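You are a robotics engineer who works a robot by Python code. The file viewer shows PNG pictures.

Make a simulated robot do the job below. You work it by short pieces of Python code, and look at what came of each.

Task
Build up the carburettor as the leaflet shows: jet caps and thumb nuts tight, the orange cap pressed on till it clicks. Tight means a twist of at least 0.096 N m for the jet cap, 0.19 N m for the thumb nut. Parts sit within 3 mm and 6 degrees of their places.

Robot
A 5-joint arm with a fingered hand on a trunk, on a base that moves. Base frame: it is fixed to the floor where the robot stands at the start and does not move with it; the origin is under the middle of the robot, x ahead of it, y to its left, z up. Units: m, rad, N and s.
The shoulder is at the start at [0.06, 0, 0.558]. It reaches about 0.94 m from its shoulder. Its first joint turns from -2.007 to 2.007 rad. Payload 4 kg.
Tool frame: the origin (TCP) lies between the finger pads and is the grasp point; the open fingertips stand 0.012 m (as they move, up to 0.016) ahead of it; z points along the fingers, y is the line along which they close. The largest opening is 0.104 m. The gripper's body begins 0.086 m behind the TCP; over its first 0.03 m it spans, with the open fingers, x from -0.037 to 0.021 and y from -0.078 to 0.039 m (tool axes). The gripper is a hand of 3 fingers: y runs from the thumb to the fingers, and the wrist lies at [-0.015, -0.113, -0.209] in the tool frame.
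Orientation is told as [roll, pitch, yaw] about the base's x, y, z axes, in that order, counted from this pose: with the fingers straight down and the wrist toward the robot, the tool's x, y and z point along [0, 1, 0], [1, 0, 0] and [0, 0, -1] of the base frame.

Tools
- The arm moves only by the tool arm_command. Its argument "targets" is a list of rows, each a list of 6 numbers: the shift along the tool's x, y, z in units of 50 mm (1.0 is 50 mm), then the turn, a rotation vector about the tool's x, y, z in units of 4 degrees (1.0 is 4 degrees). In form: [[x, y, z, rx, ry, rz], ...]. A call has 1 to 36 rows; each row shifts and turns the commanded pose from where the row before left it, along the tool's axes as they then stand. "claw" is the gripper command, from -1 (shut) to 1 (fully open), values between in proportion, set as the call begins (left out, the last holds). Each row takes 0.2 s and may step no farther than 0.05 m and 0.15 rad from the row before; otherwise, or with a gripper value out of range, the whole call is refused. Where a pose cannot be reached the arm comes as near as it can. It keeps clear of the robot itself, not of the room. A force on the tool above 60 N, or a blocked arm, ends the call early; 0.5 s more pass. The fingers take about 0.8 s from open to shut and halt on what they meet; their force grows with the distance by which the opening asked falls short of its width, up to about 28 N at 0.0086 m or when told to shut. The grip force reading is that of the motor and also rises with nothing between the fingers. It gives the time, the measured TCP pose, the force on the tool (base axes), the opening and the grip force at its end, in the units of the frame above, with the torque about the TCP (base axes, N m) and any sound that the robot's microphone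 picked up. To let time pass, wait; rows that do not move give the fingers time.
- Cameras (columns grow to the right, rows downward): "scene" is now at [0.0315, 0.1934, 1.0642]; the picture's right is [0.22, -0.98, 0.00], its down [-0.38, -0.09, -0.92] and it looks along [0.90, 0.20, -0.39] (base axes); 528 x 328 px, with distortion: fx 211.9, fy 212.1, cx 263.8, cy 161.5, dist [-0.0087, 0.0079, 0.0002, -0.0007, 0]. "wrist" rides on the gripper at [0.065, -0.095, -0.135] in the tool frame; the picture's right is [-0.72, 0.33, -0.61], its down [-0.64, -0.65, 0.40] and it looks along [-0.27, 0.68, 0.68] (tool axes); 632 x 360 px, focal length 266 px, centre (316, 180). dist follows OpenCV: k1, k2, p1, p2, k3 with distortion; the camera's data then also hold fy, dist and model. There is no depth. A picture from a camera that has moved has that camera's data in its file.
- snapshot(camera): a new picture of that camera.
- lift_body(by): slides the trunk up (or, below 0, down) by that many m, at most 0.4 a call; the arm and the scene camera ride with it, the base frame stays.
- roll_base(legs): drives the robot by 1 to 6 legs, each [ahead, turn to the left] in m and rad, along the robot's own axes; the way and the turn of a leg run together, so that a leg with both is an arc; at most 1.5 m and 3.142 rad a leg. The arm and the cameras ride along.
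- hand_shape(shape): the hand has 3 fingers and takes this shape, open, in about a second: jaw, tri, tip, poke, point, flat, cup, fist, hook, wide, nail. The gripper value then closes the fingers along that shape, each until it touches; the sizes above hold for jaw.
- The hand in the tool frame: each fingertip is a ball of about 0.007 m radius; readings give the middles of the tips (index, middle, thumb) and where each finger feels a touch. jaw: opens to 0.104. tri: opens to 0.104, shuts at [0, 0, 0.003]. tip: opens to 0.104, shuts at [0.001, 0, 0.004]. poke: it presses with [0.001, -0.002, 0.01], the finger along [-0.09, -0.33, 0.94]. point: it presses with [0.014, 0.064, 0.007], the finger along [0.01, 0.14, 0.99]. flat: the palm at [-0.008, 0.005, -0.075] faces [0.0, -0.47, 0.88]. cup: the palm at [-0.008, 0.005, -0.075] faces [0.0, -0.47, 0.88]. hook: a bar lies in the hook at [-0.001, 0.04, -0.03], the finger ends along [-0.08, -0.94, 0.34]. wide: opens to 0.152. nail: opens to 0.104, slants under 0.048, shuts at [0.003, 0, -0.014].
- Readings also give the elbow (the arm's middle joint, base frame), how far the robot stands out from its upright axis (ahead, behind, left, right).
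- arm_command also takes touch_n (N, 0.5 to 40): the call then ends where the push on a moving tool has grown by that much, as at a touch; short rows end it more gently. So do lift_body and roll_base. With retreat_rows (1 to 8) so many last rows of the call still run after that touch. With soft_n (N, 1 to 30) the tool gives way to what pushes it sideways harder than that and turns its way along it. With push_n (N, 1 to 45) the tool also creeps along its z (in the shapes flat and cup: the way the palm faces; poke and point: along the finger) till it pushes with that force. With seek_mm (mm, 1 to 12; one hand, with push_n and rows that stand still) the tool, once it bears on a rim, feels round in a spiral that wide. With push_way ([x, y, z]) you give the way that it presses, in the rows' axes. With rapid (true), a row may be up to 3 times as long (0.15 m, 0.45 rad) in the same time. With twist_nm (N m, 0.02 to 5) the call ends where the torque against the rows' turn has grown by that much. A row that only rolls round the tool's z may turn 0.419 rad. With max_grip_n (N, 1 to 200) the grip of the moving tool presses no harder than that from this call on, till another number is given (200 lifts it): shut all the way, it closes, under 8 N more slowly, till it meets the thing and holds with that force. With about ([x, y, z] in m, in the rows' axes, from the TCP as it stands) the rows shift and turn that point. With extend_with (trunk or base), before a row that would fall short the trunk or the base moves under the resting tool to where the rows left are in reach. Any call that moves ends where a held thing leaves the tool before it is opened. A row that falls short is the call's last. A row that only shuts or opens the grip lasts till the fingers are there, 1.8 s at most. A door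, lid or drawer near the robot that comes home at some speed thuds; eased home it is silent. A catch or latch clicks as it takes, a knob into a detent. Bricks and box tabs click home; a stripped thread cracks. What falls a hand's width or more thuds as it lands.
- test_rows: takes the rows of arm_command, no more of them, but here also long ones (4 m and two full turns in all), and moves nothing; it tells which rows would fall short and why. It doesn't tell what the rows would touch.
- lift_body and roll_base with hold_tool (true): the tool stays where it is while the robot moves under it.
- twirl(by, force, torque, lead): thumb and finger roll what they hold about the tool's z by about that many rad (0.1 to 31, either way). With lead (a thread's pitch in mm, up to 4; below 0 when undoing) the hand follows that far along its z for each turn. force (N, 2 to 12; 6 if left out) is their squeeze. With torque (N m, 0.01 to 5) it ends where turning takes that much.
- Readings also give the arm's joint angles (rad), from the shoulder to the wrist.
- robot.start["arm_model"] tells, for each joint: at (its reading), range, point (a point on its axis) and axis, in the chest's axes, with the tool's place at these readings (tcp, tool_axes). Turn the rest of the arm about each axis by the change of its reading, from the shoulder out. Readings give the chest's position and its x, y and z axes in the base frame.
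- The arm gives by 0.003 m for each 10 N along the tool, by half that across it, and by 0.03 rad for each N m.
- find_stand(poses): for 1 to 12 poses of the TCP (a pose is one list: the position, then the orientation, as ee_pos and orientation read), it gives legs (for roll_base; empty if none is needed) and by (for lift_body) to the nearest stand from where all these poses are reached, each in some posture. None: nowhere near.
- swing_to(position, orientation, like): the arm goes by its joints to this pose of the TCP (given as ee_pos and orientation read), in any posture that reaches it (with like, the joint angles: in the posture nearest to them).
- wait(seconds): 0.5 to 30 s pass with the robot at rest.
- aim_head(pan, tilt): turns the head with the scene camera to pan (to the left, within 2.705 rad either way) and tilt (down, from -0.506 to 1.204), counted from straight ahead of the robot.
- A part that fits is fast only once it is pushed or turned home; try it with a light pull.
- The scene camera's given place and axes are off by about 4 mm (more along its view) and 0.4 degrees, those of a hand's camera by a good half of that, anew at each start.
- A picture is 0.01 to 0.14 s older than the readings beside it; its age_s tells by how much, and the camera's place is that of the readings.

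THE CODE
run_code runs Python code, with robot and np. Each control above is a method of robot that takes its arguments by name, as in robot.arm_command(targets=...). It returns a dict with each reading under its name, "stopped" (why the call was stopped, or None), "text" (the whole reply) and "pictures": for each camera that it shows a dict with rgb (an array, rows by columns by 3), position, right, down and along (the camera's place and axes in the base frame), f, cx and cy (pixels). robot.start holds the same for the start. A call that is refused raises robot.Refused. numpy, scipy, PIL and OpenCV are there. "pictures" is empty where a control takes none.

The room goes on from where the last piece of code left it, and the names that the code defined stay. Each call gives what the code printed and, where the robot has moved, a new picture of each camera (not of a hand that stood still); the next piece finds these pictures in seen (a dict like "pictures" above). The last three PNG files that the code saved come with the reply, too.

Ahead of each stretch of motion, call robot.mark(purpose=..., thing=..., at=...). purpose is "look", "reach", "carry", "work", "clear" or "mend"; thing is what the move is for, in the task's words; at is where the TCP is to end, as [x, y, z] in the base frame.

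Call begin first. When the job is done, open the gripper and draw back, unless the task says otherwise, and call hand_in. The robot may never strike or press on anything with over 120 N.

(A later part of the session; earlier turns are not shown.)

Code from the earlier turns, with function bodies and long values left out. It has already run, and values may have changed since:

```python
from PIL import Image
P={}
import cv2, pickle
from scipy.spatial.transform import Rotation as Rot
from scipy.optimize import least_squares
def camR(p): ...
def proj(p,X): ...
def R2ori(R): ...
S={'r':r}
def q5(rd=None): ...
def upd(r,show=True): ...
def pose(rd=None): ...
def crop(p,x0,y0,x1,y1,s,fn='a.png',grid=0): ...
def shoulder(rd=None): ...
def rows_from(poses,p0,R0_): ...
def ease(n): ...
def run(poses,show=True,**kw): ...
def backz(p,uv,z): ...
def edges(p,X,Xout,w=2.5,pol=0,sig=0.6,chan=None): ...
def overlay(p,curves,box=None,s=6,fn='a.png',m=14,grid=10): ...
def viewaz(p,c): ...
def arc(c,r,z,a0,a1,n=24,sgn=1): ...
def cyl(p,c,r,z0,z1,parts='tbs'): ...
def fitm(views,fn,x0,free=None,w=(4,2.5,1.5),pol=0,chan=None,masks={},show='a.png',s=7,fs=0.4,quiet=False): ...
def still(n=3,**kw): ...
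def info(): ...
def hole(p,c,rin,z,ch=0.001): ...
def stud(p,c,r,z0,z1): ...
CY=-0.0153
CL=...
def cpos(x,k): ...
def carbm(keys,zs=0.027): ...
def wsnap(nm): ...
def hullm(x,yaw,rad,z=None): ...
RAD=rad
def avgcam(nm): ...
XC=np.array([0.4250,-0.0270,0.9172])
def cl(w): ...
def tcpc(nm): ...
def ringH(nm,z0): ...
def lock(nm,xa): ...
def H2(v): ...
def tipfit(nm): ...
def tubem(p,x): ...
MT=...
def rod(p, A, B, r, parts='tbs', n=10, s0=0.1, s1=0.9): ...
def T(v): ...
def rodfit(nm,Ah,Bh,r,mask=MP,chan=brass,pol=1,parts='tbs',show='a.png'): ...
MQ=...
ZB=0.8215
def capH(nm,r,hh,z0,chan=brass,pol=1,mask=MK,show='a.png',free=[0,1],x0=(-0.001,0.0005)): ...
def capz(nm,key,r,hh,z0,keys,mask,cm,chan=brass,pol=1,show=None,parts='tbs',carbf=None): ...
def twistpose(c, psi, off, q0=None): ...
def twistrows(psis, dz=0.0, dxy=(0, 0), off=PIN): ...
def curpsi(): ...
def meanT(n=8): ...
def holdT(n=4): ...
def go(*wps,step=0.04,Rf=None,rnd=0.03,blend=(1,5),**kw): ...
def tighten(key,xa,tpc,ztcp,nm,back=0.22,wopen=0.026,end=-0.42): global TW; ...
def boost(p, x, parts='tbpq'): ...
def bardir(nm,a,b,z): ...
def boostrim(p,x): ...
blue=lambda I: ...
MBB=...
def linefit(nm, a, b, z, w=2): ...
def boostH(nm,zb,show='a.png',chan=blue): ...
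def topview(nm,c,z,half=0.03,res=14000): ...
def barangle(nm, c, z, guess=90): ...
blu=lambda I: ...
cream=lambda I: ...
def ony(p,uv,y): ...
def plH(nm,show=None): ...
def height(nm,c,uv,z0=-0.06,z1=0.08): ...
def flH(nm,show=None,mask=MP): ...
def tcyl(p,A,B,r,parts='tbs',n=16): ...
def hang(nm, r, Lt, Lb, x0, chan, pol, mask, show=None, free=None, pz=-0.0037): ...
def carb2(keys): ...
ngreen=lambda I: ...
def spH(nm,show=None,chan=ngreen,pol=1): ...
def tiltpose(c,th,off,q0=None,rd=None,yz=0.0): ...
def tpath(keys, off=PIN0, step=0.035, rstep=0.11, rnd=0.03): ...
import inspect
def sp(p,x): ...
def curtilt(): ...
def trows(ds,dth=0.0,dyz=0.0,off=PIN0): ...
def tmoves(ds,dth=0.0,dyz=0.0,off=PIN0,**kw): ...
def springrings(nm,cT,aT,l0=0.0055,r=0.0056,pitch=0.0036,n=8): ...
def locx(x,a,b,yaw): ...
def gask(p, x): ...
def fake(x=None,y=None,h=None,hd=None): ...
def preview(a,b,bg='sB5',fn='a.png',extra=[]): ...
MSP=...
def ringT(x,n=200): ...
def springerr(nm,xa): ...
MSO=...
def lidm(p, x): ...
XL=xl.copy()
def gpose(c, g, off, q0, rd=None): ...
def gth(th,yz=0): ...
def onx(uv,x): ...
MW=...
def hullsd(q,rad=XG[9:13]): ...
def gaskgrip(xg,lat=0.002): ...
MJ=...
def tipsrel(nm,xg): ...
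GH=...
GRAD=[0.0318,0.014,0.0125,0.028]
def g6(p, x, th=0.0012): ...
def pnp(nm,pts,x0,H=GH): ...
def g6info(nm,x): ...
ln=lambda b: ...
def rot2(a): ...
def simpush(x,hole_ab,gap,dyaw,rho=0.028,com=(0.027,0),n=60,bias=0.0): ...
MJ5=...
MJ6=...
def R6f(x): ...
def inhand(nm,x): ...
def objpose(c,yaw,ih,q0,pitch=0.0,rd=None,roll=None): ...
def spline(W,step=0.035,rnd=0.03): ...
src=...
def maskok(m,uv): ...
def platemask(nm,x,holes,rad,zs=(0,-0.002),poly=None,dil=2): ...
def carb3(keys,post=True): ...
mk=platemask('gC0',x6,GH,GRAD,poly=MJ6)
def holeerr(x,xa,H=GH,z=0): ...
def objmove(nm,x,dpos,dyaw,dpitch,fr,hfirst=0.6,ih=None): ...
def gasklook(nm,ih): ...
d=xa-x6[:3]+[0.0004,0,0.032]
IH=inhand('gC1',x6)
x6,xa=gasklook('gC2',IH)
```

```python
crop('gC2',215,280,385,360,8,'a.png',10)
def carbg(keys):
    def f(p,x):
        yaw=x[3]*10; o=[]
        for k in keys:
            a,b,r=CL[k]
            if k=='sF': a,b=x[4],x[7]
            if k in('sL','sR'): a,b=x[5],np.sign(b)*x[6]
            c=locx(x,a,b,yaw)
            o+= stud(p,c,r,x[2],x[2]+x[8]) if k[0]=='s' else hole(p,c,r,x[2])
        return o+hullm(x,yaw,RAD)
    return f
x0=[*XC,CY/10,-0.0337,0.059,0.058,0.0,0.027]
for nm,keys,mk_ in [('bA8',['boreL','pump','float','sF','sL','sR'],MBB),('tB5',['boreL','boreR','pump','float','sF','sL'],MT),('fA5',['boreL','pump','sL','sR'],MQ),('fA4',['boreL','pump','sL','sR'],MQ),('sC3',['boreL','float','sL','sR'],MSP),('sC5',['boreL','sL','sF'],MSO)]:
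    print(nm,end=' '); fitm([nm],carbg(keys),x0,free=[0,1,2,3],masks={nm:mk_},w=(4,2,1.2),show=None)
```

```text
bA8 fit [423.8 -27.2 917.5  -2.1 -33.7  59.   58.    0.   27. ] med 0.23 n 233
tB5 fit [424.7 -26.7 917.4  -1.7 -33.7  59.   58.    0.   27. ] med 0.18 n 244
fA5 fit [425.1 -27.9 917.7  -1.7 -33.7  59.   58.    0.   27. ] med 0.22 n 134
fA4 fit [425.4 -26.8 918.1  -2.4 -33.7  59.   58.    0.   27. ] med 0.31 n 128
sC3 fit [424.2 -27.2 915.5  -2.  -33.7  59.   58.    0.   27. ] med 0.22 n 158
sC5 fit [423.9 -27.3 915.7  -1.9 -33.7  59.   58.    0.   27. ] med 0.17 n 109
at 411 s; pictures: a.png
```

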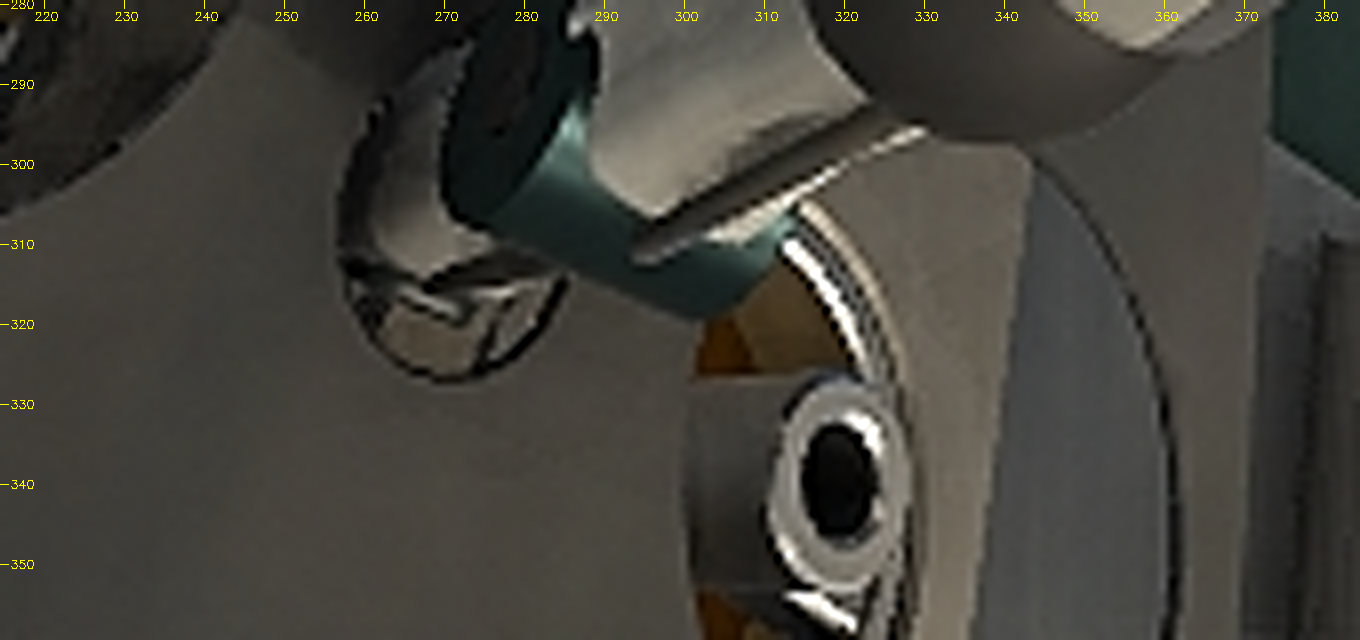

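```python
def bundle(views,model,g0,poses,masks,w=(2.5,1.5,1.2),prior=None,rotw=0.3):
    # model(camlocal,g) -> curves in the object's frame; poses: per view x(6)
    g=np.array(g0,float); poses={k:np.array(v,float) for k,v in poses.items()}; ng=len(g); p0={k:v.copy() for k,v in poses.items()}
    def curves(nm,x,g):
        R=R6f(x); return [(X@R.T+x[:3],Xo@R.T+x[:3]) for X,Xo in model({'position':R.T@(P[nm]['position']-x[:3])},g,nm)]
    for ww in w:
        D={}
        for nm in views:
            p=P[nm]; d=[]
            for X,Xo in curves(nm,poses[nm],g):
                e,ok=edges(p,X,Xo,ww); uv=proj(p,X); tg=np.gradient(uv,axis=0); n=np.c_[tg[:,1],-tg[:,0]]; n/=np.linalg.norm(n,axis=1)[:,None]
                ok&=(uv[:,0]>2)&(uv[:,1]>2)&(uv[:,0]<629)&(uv[:,1]<357)
                if nm in masks: ok&=maskok(masks[nm],uv)
                d.append((e,n,ok))
            D[nm]=d
        def f(y):
            gg=g+y[:ng]*1e-3; r=[y[:ng]*0.05]
            for i,nm in enumerate(views):
                x=poses[nm]+y[ng+6*i:ng+6*i+6]*1e-3
                r+=[np.sum((proj(P[nm],X)-e)*n,1)[ok] for (X,_),(e,n,ok) in zip(curves(nm,x,gg),D[nm])]+[(x-p0[nm])[4:]*1e3*rotw]
            return np.concatenate(r)
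        o=least_squares(f,np.zeros(ng+6*len(views)),loss='soft_l1',f_scale=0.3,max_nfev=12); g=g+o.x[:ng]*1e-3
        for i,nm in enumerate(views): poses[nm]=poses[nm]+o.x[ng+6*i:ng+6*i+6]*1e-3
    print('g',(g*1000).round(2),'med',np.median(np.abs(o.fun)).round(2))
    for nm in views: print(nm,(poses[nm]*1000).round(1))
    return g,poses,curves
KEYS={'bA8':['boreL','pump','float','sF','sL','sR'],'tB5':['boreL','boreR','pump','float','sF','sL'],'fA5':['boreL','pump','sL','sR'],'sC3':['boreL','float','sL','sR'],'sC5':['boreL','sL','sF'],'sC1':['boreL','pump','sL','sF']}
def carbL(p,g,nm):
    # g: pump a, float a, sF a, sLR a, sLR b, stud h, stud r, bore r, pump r, float r, Rb,Rf,Rs,Rl
    pos={'boreL':(0,.046,g[7]),'boreR':(0,-.046,g[7]),'pump':(g[0],0,g[8]),'float':(g[1],0,g[9]),'sF':(g[2],0,g[6]),'sL':(g[3],g[4],g[6]),'sR':(g[3],-g[4],g[6])}; o=[]
    for k in KEYS[nm]:
        a,b,r=pos[k]; o+= stud(p,(a,b),r,0,g[5]) if k[0]=='s' else hole(p,(a,b),r,0)
    return o+hullm(np.zeros(3),0,g[10:14])
import time; t0=time.time()
gC,pC,cC=bundle(list(KEYS),carbL,[-.004,.065,-.0337,.059,.058,.027,.0029,.0242,.0087,.0197,*RAD],{k:[*XC,-0.002,0,0] for k in KEYS},{'bA8':MBB,'tB5':MT,'fA5':MQ,'sC3':MSP,'sC1':MSP,'sC5':MSO},w=(4,2,1.2),rotw=3)
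print(time.time()-t0)
def gaskL(p,g,nm):
    # g: pump a, float a, sF a, sLR a, sLR b, jet a, jet b, bore r, pump r, float r, stud r, jet r, th, Rb,Rf,Rs,Rl
    o=[]
    for a,b,r in [(0,.046,g[7]),(0,-.046,g[7]),(g[0],0,g[8]),(g[1],0,g[9]),(g[2],0,g[10]),(g[3],g[4],g[10]),(g[3],-g[4],g[10]),(g[5],g[6],g[11]),(g[5],-g[6],g[11])]:
        az,d=viewaz(p,(a,b)); o.append(arc((a,b),r,0,az-70,az+70,14)); o.append(arc((a,b),r,-g[12],az+110,az+250,14))
    return o+hullm(np.zeros(3),0,g[13:17])
gp0={'gA0':[.6758,-.0521,.8379,-.0016,0,0],'gA1':[.6745,-.0519,.8393,-.0021,0,0],'gA2':[.6733,-.0533,.8394,-.0022,0,0],'gA6':[.6447,-.0548,.8394,.0112,0,0],'sA3':[.6755,-.0523,.838,-.0019,0,0]}
gG,pG,cG=bundle(list(gp0),gaskL,[-.004,.065,-.034,.058,.058,.036,.024,.025,.0092,.019,.0039,.011,.0012,*GRAD],gp0,{'gA0':MW,'gA1':MJ,'gA2':MJ,'gA6':MJ5},rotw=3)
print(time.time()-t0)
```

```text
g [ -3.96  65.09 -33.51  58.21  58.24  27.47   2.68  24.05   8.7   19.81  31.67  13.22  12.51  27.92] med 0.23
bA8 [423.8 -27.2 917.4  -1.8   0.1   0.2]
tB5 [424.5 -26.7 917.7  -1.7   1.    0.2]
fA5 [424.8 -27.8 918.2  -2.    0.4   0.1]
sC3 [425.  -26.5 914.6  -2.7  -0.9  -0.4]
sC5 [423.9 -27.3 915.6  -1.7  -0.    0.1]
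sC1 [426.  -27.3 915.   -1.9  -0.3   0.6]
19.59658646583557
g [ -3.93  65.02 -34.04  58.06  57.82  35.97  24.14  25.     9.09  19.05   3.81  10.84   0.35  31.74  12.79  12.7   28.26] med 0.23
gA0 [675.2 -51.8 838.5  -1.7  -0.    0. ]
gA1 [674.6 -51.9 838.7  -2.   -0.1   0.1]
gA2 [673.4 -53.3 838.9  -2.2   0.    0. ]
gA6 [644.7 -54.8 839.2  11.2  -0.1   0.2]
sA3 [675.6 -52.4 837.7  -1.8  -0.    0. ]
36.96417307853699
at 411 s; pictures: none, as the robot has not moved
```

```python
CL['sF']=(-0.0338,0,0.0028); CL['sL']=(0.0582,0.058,0.0028); CL['sR']=(0.0582,-0.058,0.0028); CY=-0.0185
IH=inhand('gC2',x6)
upd(robot.arm_command(targets=objmove('gC2',x6,[-0.0003,-0.0001,-0.006],0,0,[0.05,0.2,0.35,0.5,0.65,0.8,1.0],hfirst=0.05),touch_n=2.5)); info()
x6,xa=gasklook('gC3',IH)
overlay('gC3',[X for X,_ in g6(P['gC3'],x6)]+[X for X,_ in carbm(['sL','sF'])(P['gC3'],xa)],box=(110,130,380,360),s=4);
```

```text
end euler [-0.5686 -0.1749 -1.0974]
t 412.4 pos [0.4747, -0.0275, 0.9429] ori [-0.036, -0.035, -0.041] F [0.4, 0.3, -0.4] T [0.02, 0.04, 0.01] w 0.0826 g 3.2 stop None
shape: jaw
fingertips: [[0.0063, 0.0484, 0.0041], [-0.011, 0.0452, 0.0044], [-0.0013, -0.0521, 0.0029]]
touch: [[0.0051, 0.0417, 0.0039], [-0.0104, 0.0409, 0.0042], [0.0, -0.0445, 0.001]]
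fit [424.2 -27.5 942.1  -2.3   0.6  -0.3] med 0.32 n 165
[-1.3414  0.3575 -0.152 ]
fit [424.6 -27.4 917.5] med 0.13 n 87
origin [-0.4 -0.2 24.5] {'sF': array([-0.6,  0. , 24.5]), 'sL': array([-0.4, -0.5, 25.1]), 'sR': array([-0.9, -0.4, 24.3])}
at 412 s; pictures: scene, wrist, a.png
```

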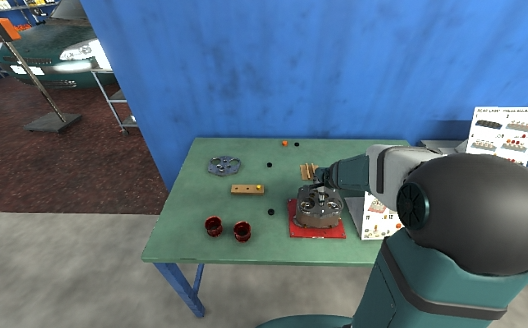

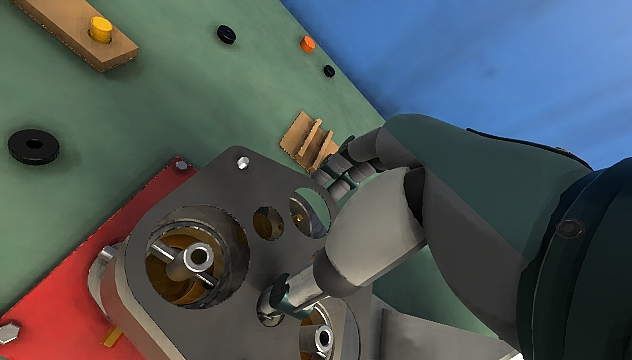

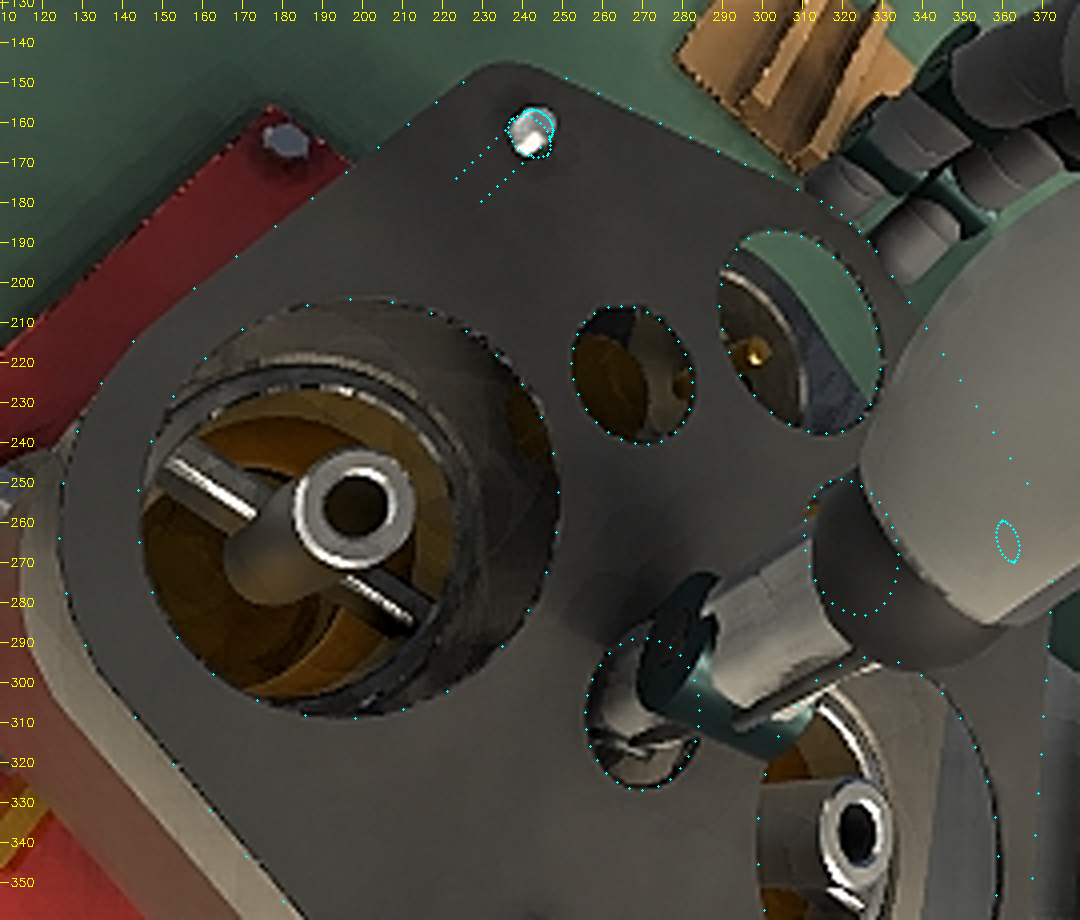

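```python
IH=inhand('gC3',x6)
upd(robot.arm_command(targets=objmove('gC3',x6,[0.0003,0.0001,-0.0018],0,0,[0.5,1.0]),touch_n=2.5))
robot.mark(purpose='clear',thing='gasket',at=(pose()[0]+[0,0,0.07]).tolist())
still(3,claw=cl(0.092)); info()
wsnap('gC4'); crop('gC4',110,130,380,360,4,'a.png',10);
```

```text
end euler [ 0.369  -0.152  -1.5283]
t 413.1 pos [0.4754, -0.0271, 0.9397] ori [-0.036, -0.035, -0.041] F [-0.3, 0.1, -0.9] T [-0.01, 0.03, 0.02] w 0.0832 g 3.7 stop None
t 414.4 pos [0.4754, -0.0272, 0.9398] ori [-0.036, -0.035, -0.041] F [-0.2, -0.3, 1.0] T [0.01, -0.03, 0.02] w 0.091 g 0.2 stop None
mean force: [-0.03, -0.04, 0.33]
shape: jaw
fingertips: [[0.0058, 0.0522, 0.0039], [-0.0121, 0.0494, 0.0035], [-0.0011, -0.0564, 0.0032]]
at 414 s; pictures: scene, wrist, a.png
```

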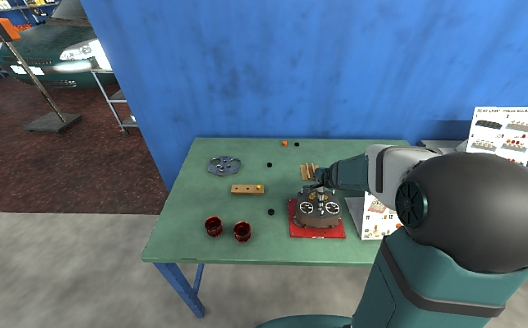

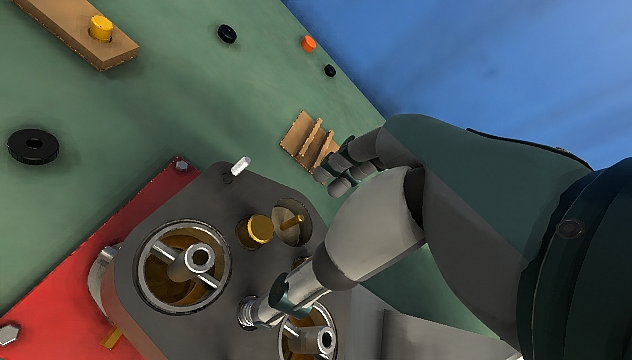

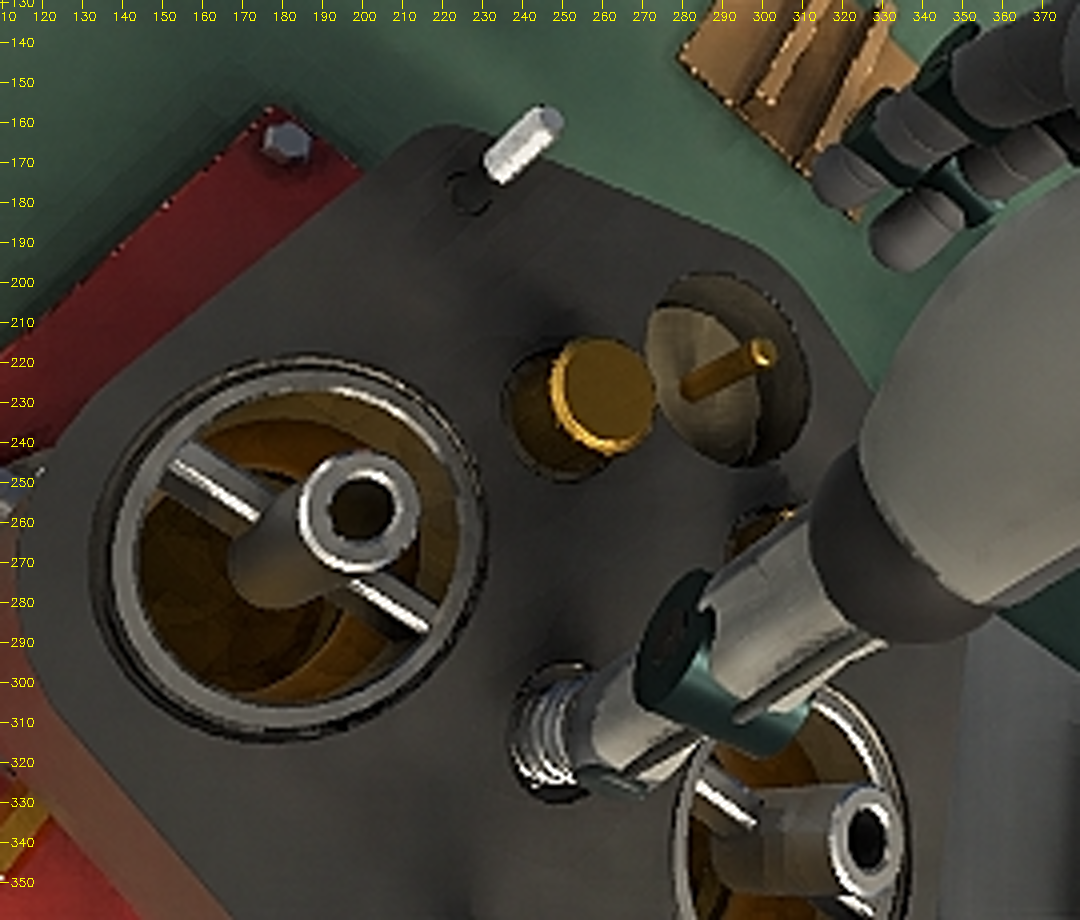

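```python
MJ7=[(248,322),(250,308),(266,292),(272,272),(310,255),(324,238),(340,200),(326,198),(311,174),(322,152),(345,136),(385,110),(632,160),(632,360),(520,360),(428,248),(358,286),(334,294),(310,320),(286,318),(270,332),(252,330)]
xq=fitm(['gC4'],g6,[*XC[:2],XC[2]+0.0015,CY/10,0,0],w=(4,2.5,1.5),masks={'gC4':MJ7},show=None); print(np.degrees(xq[3:]*10))
LY=XL[3]*10; boss=np.r_[locx(XL,0.065,0,LY),ZB+0.0215]; print(boss)
JC=np.array([-0.0023,-0.002,0.0037]); THL=np.radians(-8.5)
def lidplan(sy1,x1=-0.047,x2=-0.02,h=1.146,hd=1.64,sag=0.0):
    rd1=fake(x1-0.06*np.cos(hd),sy1-0.06*np.sin(hd),h,hd)
    a,b,q,e=tiltpose(boss,THL,JC,[1.7,0.9,1.0,0.3,-0.2],rd=rd1); Rl=Rot.from_euler('z',LY).as_matrix()
    Rg=b.T@Rl@Rot.from_euler('y',-sag).as_matrix(); pg=JC+Rg@np.array([-0.065,0,-0.0215+0.011])
    mis=np.degrees((R2ori(b)[2]-0.055-(LY+np.pi)+np.pi)%(2*np.pi)-np.pi)
    from scipy.optimize import brentq
    def roll(sy2,dz=0.04):
        rd2=fake(x2-0.06*np.cos(hd),sy2-0.06*np.sin(hd),h,hd); return objpose(XC+[0,0,0.0125+dz],CY,(pg,Rg),[1.7,0.8,1.2,1.8,2.9],rd=rd2)
    sy2=brentq(lambda s: roll(s)[4][0],-0.1,0.15)
    print('S1',sy1,'q',q.round(2),'misalign',mis.round(1),'S2',round(sy2,4),[(roll(sy2,dz)[2].round(2),round(roll(sy2,dz)[3]*1000,1)) for dz in (0,0.04,0.06)])
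for sy1 in (0.42,0.45,0.48): lidplan(sy1)
lidplan(0.45,sag=0.07)
```

```text
fit [424.1 -26.4 918.7  -1.6   0.    0. ] med 0.32 n 165
[-0.9191  0.004   0.0024]
[0.6978 0.3676 0.843 ]
S1 0.42 q [ 1.71  1.18  1.04  0.26 -0.24] misalign 6.3 S2 -0.0014 [(array([1.69, 0.97, 1.15, 1.68, 2.9 ]), np.float64(0.0)), (array([1.69, 0.92, 1.13, 1.75, 2.9 ]), np.float64(0.0)), (array([1.69, 0.89, 1.12, 1.79, 2.9 ]), np.float64(0.0))]
S1 0.45 q [ 1.75  1.19  1.02  0.27 -0.24] misalign 4.1 S2 0.0191 [(array([1.73, 0.98, 1.14, 1.69, 2.9 ]), np.float64(0.0)), (array([1.73, 0.92, 1.13, 1.76, 2.9 ]), np.float64(0.0)), (array([1.73, 0.9 , 1.11, 1.79, 2.9 ]), np.float64(0.0))]
S1 0.48 q [ 1.79  1.21  0.99  0.29 -0.24] misalign 1.8 S2 0.0395 [(array([1.77, 0.99, 1.12, 1.69, 2.9 ]), np.float64(0.0)), (array([1.77, 0.93, 1.11, 1.76, 2.9 ]), np.float64(0.0)), (array([1.77, 0.9 , 1.1 , 1.8 , 2.9 ]), np.float64(0.0))]
S1 0.45 q [ 1.75  1.19  1.02  0.27 -0.24] misalign 4.1 S2 0.0166 [(array([1.72, 1.04, 1.04, 1.79, 2.91]), np.float64(0.0)), (array([1.72, 0.98, 1.03, 1.86, 2.91]), np.float64(0.0)), (array([1.72, 0.96, 1.02, 1.89, 2.91]), np.float64(0.0))]
at 414 s; pictures: none, as the robot has not moved
```

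```python
upd(robot.lift_body(by=0.10)); print(S['r']['chest position'])
robot.mark(purpose='reach',thing='lid',at=boss.tolist())
upd(robot.roll_base(legs=[[0.047,1.64]],hold_tool=True)); print(S['r']['text'])
```

```text
t 416.2 pos [0.4744, -0.0277, 1.039] ori [-0.036, -0.035, -0.041] F [0.5, -1.0, 0.2] T [0.02, -0.01, -0.01] w 0.0909 g 0.1 stop None
[-0.0477, 0.0002, 1.1457]
t 418.3 pos [0.4751, -0.0248, 1.0399] ori [-0.042, -0.038, -0.047] F [-0.5, -0.8, -0.9] T [-0.02, -0.04, 0.01] w 0.0909 g 0.0 stop None
time: 418.3
ee_pos: [0.4751, -0.0248, 1.0399]
orientation: [-0.042, -0.038, -0.047]
force: [-0.5, -0.8, -0.9]
wrist_torque: [-0.02, -0.04, 0.01]
gripper_width: 0.0909
grip_force: 0.0
shape: jaw
fingertips: [[0.006, 0.0529, 0.0041], [-0.0114, 0.053, 0.0045], [0.0005, -0.054, 0.0034]]
joint angles: [0.244, 0.101, 0.0, 2.293, 0.0, 0.061, -0.065]
elbow: [0.0864, 0.0042, 1.4801]
trunk travel left (down, up): [-0.659, 0.331]
robot x, y, heading: [-0.0448, -0.0004, 0.146]
stands out: [0.582, 0.286, 0.326, 0.326]
chest position: [-0.0434, -0.0003, 1.1449]
chest axes: [[0.9899, 0.1421, -0.0001], [-0.1421, 0.9899, 0.0], [0.0001, 0.0, 1.0]]
head pan, tilt: [0.0, 0.723]
cut short: leg 1
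at 418 s; pictures: scene, wrist
```

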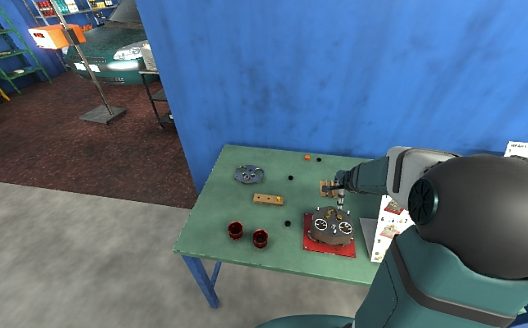

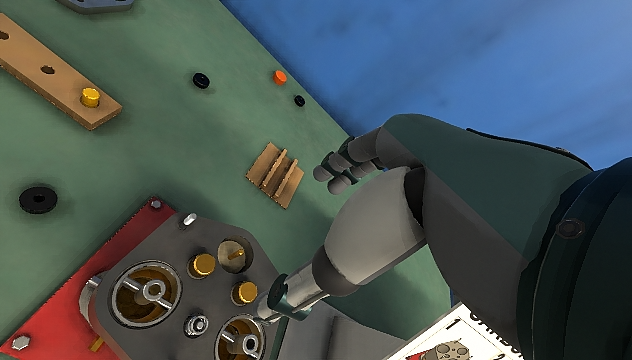

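```python
print('trolley foot',backz(seen['scene'],[(168,127)],0.0),'sign foot',backz(seen['scene'],[(112,124)],0.0))
hd=np.arctan2(S['r']['chest axes'][0][1],S['r']['chest axes'][0][0])
upd(robot.roll_base(legs=[[0.043,1.64-hd],[0.37,0]])); print(S['r']['text']); print(shoulder())
```

```text
trolley foot [[2.3176 1.8921 0.    ]] sign foot [[2.278  2.7354 0.    ]]
t 424.6 pos [0.029, 0.9168, 1.039] ori [-0.042, -0.04, 1.438] F [-0.4, -0.7, 0.5] T [-0.01, -0.02, 0.01] w 0.0909 g 0.1 stop None
time: 424.6
ee_pos: [0.029, 0.9168, 1.039]
orientation: [-0.042, -0.04, 1.438]
force: [-0.4, -0.7, 0.5]
wrist_torque: [-0.01, -0.02, 0.01]
gripper_width: 0.0909
grip_force: 0.1
shape: jaw
fingertips: [[0.006, 0.0529, 0.0041], [-0.0114, 0.053, 0.0045], [0.0005, -0.054, 0.0034]]
joint angles: [0.243, 0.101, 0.0, 2.293, 0.0, 0.061, -0.065]
elbow: [-0.0314, 0.532, 1.4813]
trunk travel left (down, up): [-0.659, 0.331]
robot x, y, heading: [-0.0408, 0.4008, 1.632]
stands out: [0.583, 0.286, 0.326, 0.326]
chest position: [-0.0406, 0.4009, 1.1451]
chest axes: [[-0.0586, 0.9983, -0.0004], [-0.9983, -0.0586, 0.0], [-0.0001, 0.0004, 1.0]]
head pan, tilt: [0.0, 0.723]
[-0.0441  0.4608  1.1451]
at 425 s; pictures: scene, wrist
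```

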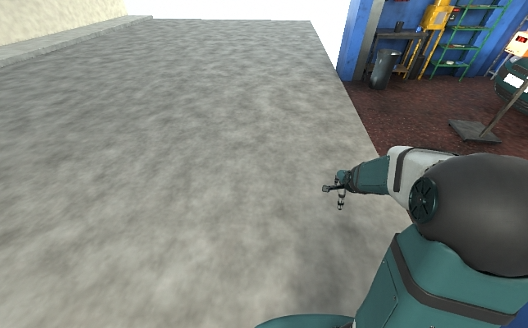

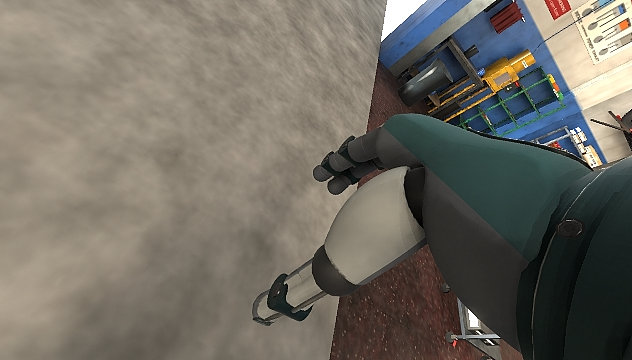

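```python
upd(robot.aim_head(pan=-1.85,tilt=0.75),False)
tp,tR=pose(); s=shoulder(); c0=tp+tR@JC; th0,yz0=curtilt()
az0,r0=np.arctan2(*(c0-s)[1::-1]),np.linalg.norm((c0-s)[:2]); az1,r1=np.arctan2(*(boss-s)[1::-1]),np.linalg.norm((boss-s)[:2])
W=[]
for f in np.linspace(0,1,9):
    az=az0+f*(az1-az0); r=r0+(r1-r0)*f**1.5; W.append([s[0]+r*np.cos(az),s[1]+r*np.sin(az),c0[2]+(0.93-c0[2])*f**2])
cs=spline(W+[boss+[0,0,0.035]],step=0.046,rnd=0.04); q=q5(); ps=[]
for i,c in enumerate(cs):
    f=min(1,(i+1)/12); a,b,q,e=tiltpose(c,th0+f*(THL-th0),JC,q,yz=yz0*(1-f)); assert e<1e-4; ps.append((a,b))
rows=np.array(rows_from(ps,*pose())); print(len(ps),np.linalg.norm(rows[:,:3],axis=1).max(),np.linalg.norm(rows[:,3:],axis=1).max()*np.radians(4),q)
print(robot.test_rows(targets=rows.tolist())['text'][:200])
run(ps,claw=cl(0.044),max_grip_n=200); info(); wsnap('lA0')
Image.fromarray(cv2.resize(P['lA0']['rgb'],None,fx=2,fy=2,interpolation=cv2.INTER_CUBIC)).save('a.png')
```

```text
23 0.9003621850323545 0.08150147427571104 [ 1.7567  1.1159  1.0576  0.3078 -0.2434]
every row is in reach
fingertips at the last pose, as now bent (base frame): [[0.753, 0.383, 0.875], [0.754, 0.366, 0.878], [0.647, 0.37, 0.877]]
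t 431.7 pos [0.7002, 0.3723, 0.8795] ori [-0.145, 0.005, 0.066] F [-0.8, 0.1, -0.2] T [0.0, -0.01, -0.02] w 0.0424 g 0.0 stop None
   err [ 0.5403  1.7613 -1.8194] [0.003  0.0052 0.0006]
shape: jaw
fingertips: [[0.006, 0.0289, 0.0037], [-0.0101, 0.029, 0.0032], [-0.0002, -0.0306, 0.0026]]
at 432 s; pictures: scene, wrist, a.png
```

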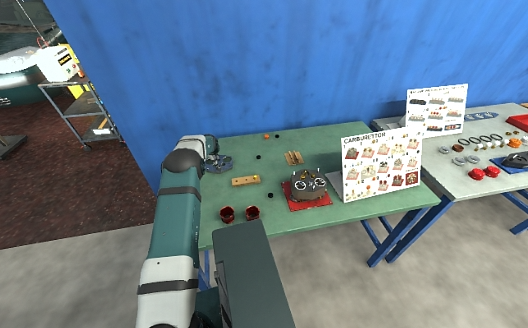

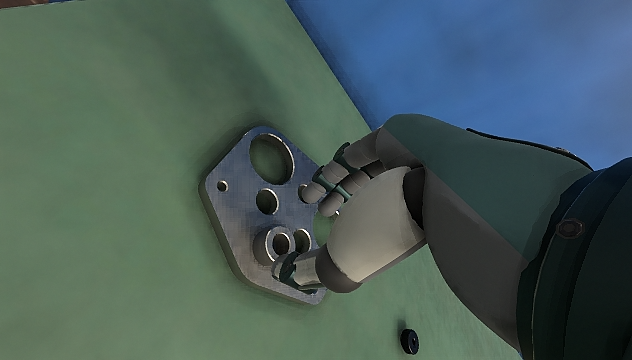

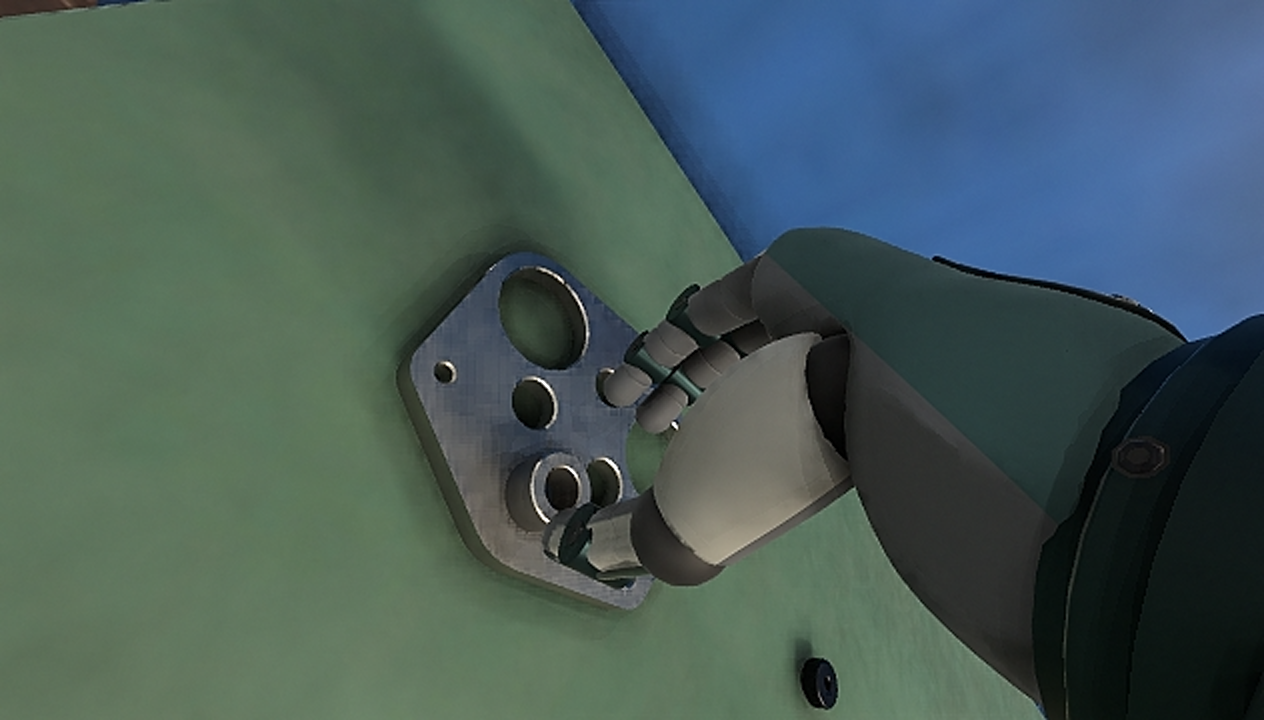

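```python
def lidL(p,g,nm=None):
    # g: bore r, jet r, pump r, stud r, Rb,Rf,Rs,Rl, boss r, boss h, boss hole r, thickness
    o=[]
    for a,b,r in [(0,.046,g[0]),(0,-.046,g[0]),(.036,.024,g[1]),(.036,-.024,g[1]),(-.004,0,g[2]),(-.034,0,g[3]),(.058,.058,g[3]),(.058,-.058,g[3])]:
        az,d=viewaz(p,(a,b)); o.append(arc((a,b),r+0.001,0,az-70,az+70,14)); o.append(arc((a,b),r,-0.001,az+115,az+245,14))
    cb=(0.065,0); o+=hullm(np.zeros(3),0,g[4:8])+cyl(p,cb,g[8],0,g[9],'tbs')+hole(p,cb,g[10],g[9])
    for X,Xo in hullm(np.array([0,0,-g[11]]),0,g[4:8]):
        if nm is None or True: o.append((X,Xo))
    return o
def lidvis(nm,x,g):
    # drop curve points that the lid itself hides
    R=R6f(x); pl=R.T@(P[nm]['position']-x[:3]); cur=lidL({'position':pl},g); n0=len(cur)-len(hullm(np.zeros(3),0,g[4:8])); keep=[]
    for i,(X,Xo) in enumerate(cur):
        ok=np.ones(len(X),bool)
        if i>=n0: ok&=np.sum((Xo-X)[:,:2]*(pl-X)[:,:2],1)/0.001/np.linalg.norm((pl-X)[:,:2],axis=1)>0.25
        if i<n0-6 or i>=n0:
            for z in np.linspace(0.001,g[9],7):
                Q=X+(pl-X)*((z-X[:,2])/(pl[2]-X[:,2]))[:,None]; ok&=np.hypot(Q[:,0]-0.065,Q[:,1])>g[8]+0.001
        keep.append(ok)
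    return keep
LV={}
def lidL2(p,g,nm): return [(X[k],Xo[k]) for (X,Xo),k in zip(lidL(p,g),LV[nm]) if k.sum()>2]
ML=[(271,272),(275,257),(292,250),(322,245),(330,218),(318,214),(300,198),(302,184),(340,138),(385,110),(632,160),(632,360),(520,360),(428,250),(362,290),(338,295),(312,296),(282,284)]
g0=[0.0243,0.0107,0.0087,0.0035,0.032,0.0133,0.0127,0.028,0.0138,0.018,0.0078,0.011]; xl0=[*XL[:4],0,0]
vs=['rB0','rB1','bB3','tB1','lA0']
for nm in vs: LV[nm]=lidvis(nm,np.array(xl0),g0)
gL,pL,cL=bundle(vs,lidL2,g0,{k:xl0 for k in vs},{'lA0':ML,'tB1':[(345,157),(380,128),(420,128),(420,220),(300,220)]},w=(4,2,1.3),rotw=3)
overlay('lA0',[X for X,_ in cL('lA0',pL['lA0'],gL)],box=(190,115,350,315),s=5);
```

```text
g [24.16 10.55  8.75  3.43 32.   13.19 12.33 27.9  13.72 18.14  7.81 12.27] med 0.15
rB0 [ 762.1  363.9  833.9 -318.8   -0.1    0.2]
rB1 [ 761.9  363.3  833.2 -319.1   -0.1    0.1]
bB3 [ 761.4  363.6  833.4 -318.7   -0.1    0.1]
tB1 [ 762.4  364.9  832.7 -319.1   -0.1    0.1]
lA0 [ 762.   363.3  832.9 -319.    -0.1    0.1]
at 432 s; pictures: a.png
```

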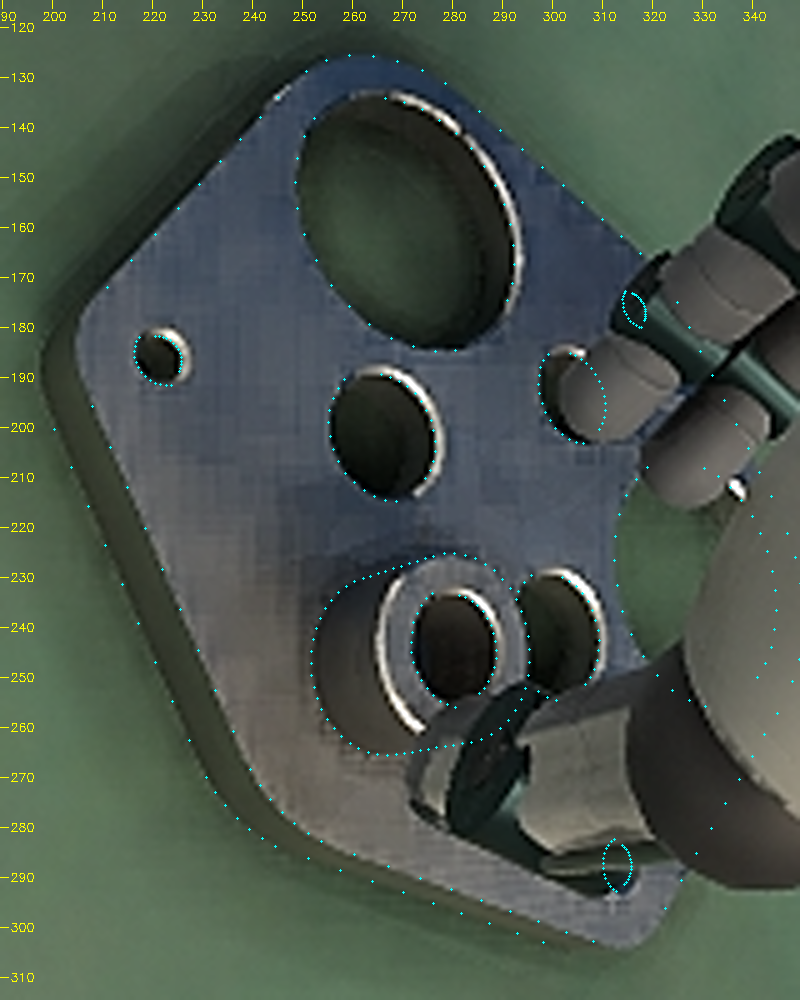

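```python
xl=pL['lA0'].copy(); JC=np.array([-0.0021,-0.0008,0.0035])
def lidfit(nm,x,mask,w=(4,2.5,1.5),free=None,show='a.png',box=(190,115,370,330)):
    LV[nm]=lidvis(nm,x,gL)
    def fn(p,x):
        R=R6f(x); return [(X@R.T+x[:3],Xo@R.T+x[:3]) for X,Xo in lidL2({'position':R.T@(p['position']-x[:3])},gL,nm)]
    x=fitm([nm],fn,x,free=free,w=w,masks={nm:mask},show=None); print('yaw,roll,pitch',np.degrees(x[3:]*10).round(2))
    if show: overlay(nm,[X[maskok(mask,proj(P[nm],X))] for X,_ in fn(P[nm],x) if maskok(mask,proj(P[nm],X)).any()],box=box,s=5,fn=show)
    return x
tp,tR=pose(); d=R6f(xl)@np.array([0.065,0,0.0108])+xl[:3]-(tcpc('lA0')+tR@JC); print(d*1000)
s=np.r_[0,ease(5)]; h=np.clip(s/0.4,0,1); pts=np.c_[h*d[0],h*d[1],s*d[2]]
tmoves(list(np.diff(pts,axis=0)),off=JC,touch_n=4); info(); wsnap('lA1')
xl=lidfit('lA1',xl,ML,free=[0,1,2,3]); tp,tR=pose(); print('JC in lid',R6f(xl).T@(tcpc('lA1')+tR@JC-xl[:3])*1000)
```

```text
[ -2.733   -3.9373 -32.7878]
t 433.5 pos [0.699, 0.3694, 0.8456] ori [-0.148, 0.005, 0.065] F [-0.2, 0.5, 0.4] T [0.01, -0.02, 0.02] w 0.0424 g 0.0 stop None
shape: jaw
fingertips: [[0.006, 0.0289, 0.0037], [-0.0101, 0.029, 0.0032], [-0.0002, -0.0306, 0.0026]]
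fit [ 762.4  363.8  832.  -318.9   -0.1    0.1] med 0.15 n 213
yaw,roll,pitch [-182.69   -0.07    0.06]
JC in lid [64.2011 -0.3348 11.1987]
at 434 s; pictures: scene, wrist, a.png
```

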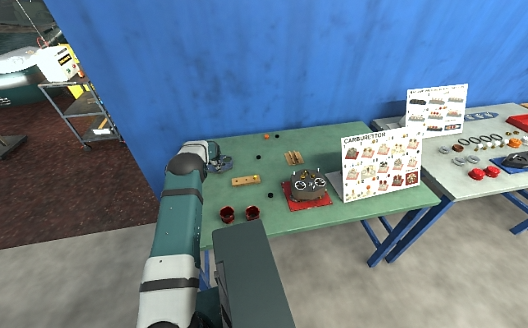

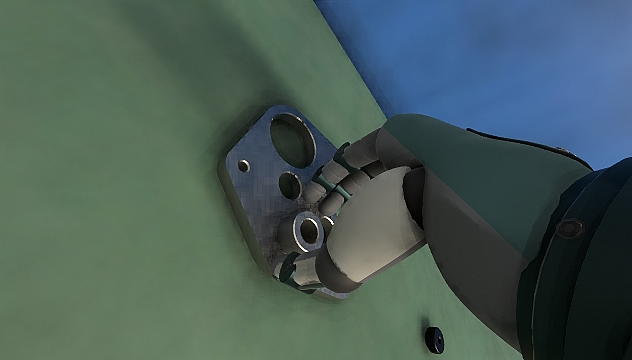

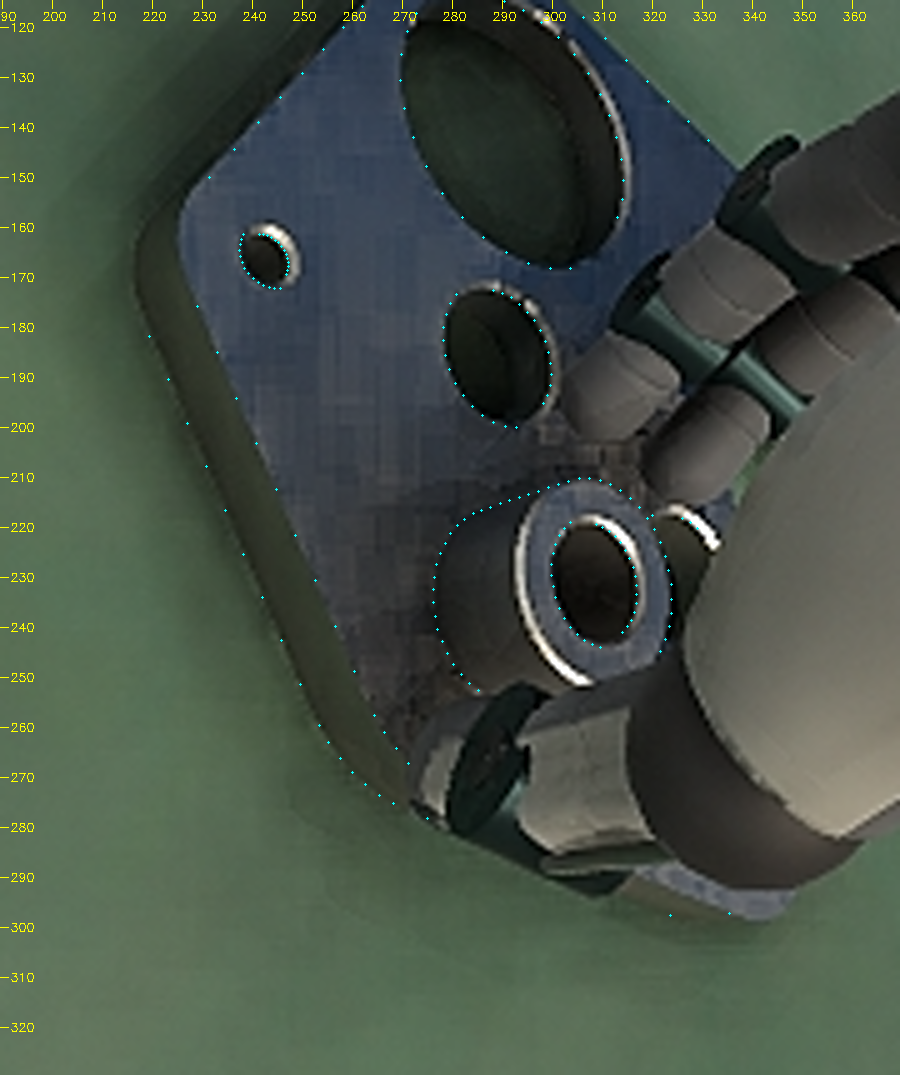

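```python
upd(robot.arm_command(targets=trows([[-0.0006,-0.0003,-0.0009]],off=JC)+[[0]*6]*2,claw=-1,max_grip_n=200)); info()
assert all(t is not None for t in S['r']['touch'])
robot.mark(purpose='carry',thing='lid',at=[0.49,-0.028,0.945])
upd(robot.arm_command(targets=trows([[0,0,0.002],[0,0,0.005],[0,0,0.005],[0,0,0.003]],off=JC))); info(); wsnap('lA2')
ML2=[(274,264),(279,250),(294,244),(322,240),(328,222),(316,220),(298,204),(300,190),(340,138),(385,110),(632,160),(632,360),(520,360),(428,250),(362,286),(338,290),(312,290),(284,278)]
xl=lidfit('lA2',xl+[0,0,0.014,0,0,0],ML2,w=(7,4,2.5,1.5),box=(200,90,370,310)); tp,tR=pose(); print('JC in lid',R6f(xl).T@(tcpc('lA2')+tR@JC-xl[:3])*1000)
```

```text
t 434.6 pos [0.6985, 0.3698, 0.8459] ori [-0.148, 0.003, 0.065] F [0.7, -0.2, 0.1] T [0.02, 0.01, 0.0] w 0.019 g 4.3 stop None
mean force: [-0.02, 0.18, 0.33]
shape: jaw
fingertips: [[0.0059, 0.0139, 0.0044], [-0.0114, 0.0151, 0.0042], [0.0006, -0.0219, 0.0036]]
touch: [[0.0052, 0.0095, 0.004], [-0.0076, 0.0106, 0.0039], -]
Traceback (most recent call last):
  File "code176", line 2, in <module>
    assert all(t is not None for t in S['r']['touch'])
           ~~~^^^^^^^^^^^^^^^^^^^^^^^^^^^^^^^^^^^^^^^^
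AssertionError
at 435 s; pictures: scene, wrist
```

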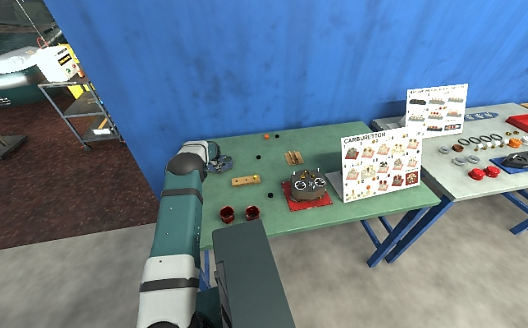

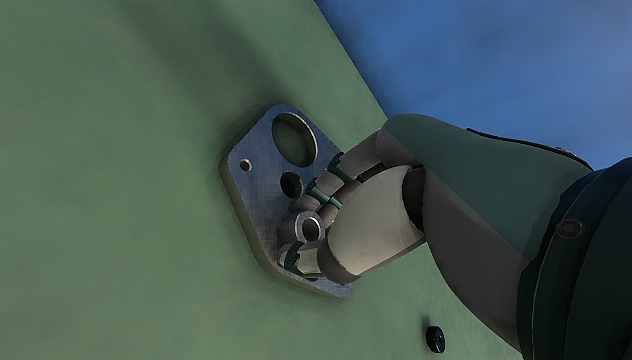

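```python
still(3); info()
```

```text
t 435.4 pos [0.6977, 0.3699, 0.8453] ori [-0.148, 0.003, 0.065] F [-0.2, -0.4, 0.8] T [-0.01, -0.03, 0.0] w 0.0156 g 18.9 stop None
mean force: [0.27, 0.07, -0.15]
shape: jaw
fingertips: [[0.0059, 0.0118, 0.0036], [-0.011, 0.0129, 0.0036], [-0.001, -0.0187, 0.0025]]
touch: [[0.0051, 0.0102, 0.0047], [-0.0091, 0.01, 0.0053], [-0.0004, -0.0156, 0.0027]]
at 435 s; pictures: scene, wrist
```

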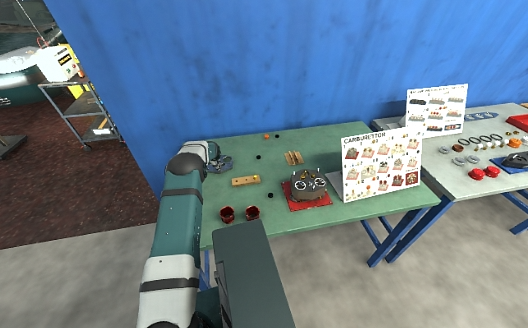

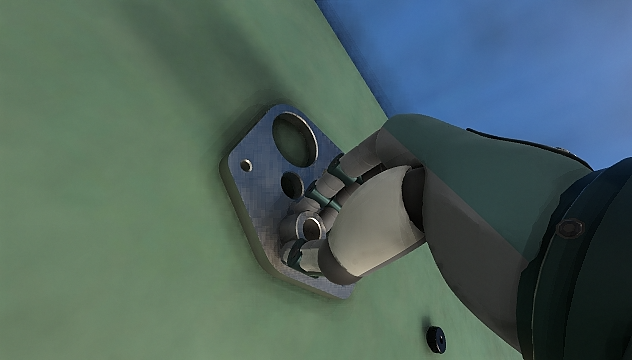

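```python
robot.mark(purpose='carry',thing='lid',at=[0.49,-0.028,0.945])
upd(robot.arm_command(targets=trows([[0,0,0.002],[0,0,0.005],[0,0,0.005],[0,0,0.003]],off=JC))); info(); wsnap('lA2')
ML2=[(277,258),(282,244),(297,237),(322,238),(328,224),(314,224),(297,210),(298,196),(340,138),(385,110),(632,160),(632,360),(520,360),(428,250),(362,282),(338,286),(312,283),(284,272)]
xl=lidfit('lA2',xl+[0,0,0.014,0,0,0],ML2,w=(7,4,2.5,1.5),box=(200,90,370,310)); tp,tR=pose(); print('JC in lid',R6f(xl).T@(tcpc('lA2')+tR@JC-xl[:3])*1000)
```

```text
t 436.7 pos [0.6987, 0.3685, 0.861] ori [-0.148, 0.003, 0.065] F [-1.0, -0.2, -3.9] T [0.0, 0.1, 0.03] w 0.0143 g 27.3 stop None
shape: jaw
fingertips: [[0.0019, 0.0113, 0.0042], [-0.0122, 0.0141, 0.0045], [0.0001, -0.0167, 0.0027]]
touch: [[0.0021, 0.0099, 0.0027], [-0.0109, 0.0108, 0.0037], [-0.0013, -0.0135, 0.0034]]
fit [ 762.   365.3  839.8 -309.6    4.3   -9.6] med 0.44 n 116
yaw,roll,pitch [-177.4     2.44   -5.52]
JC in lid [65.9507 -3.1361 11.8211]
at 437 s; pictures: scene, wrist, a.png
```

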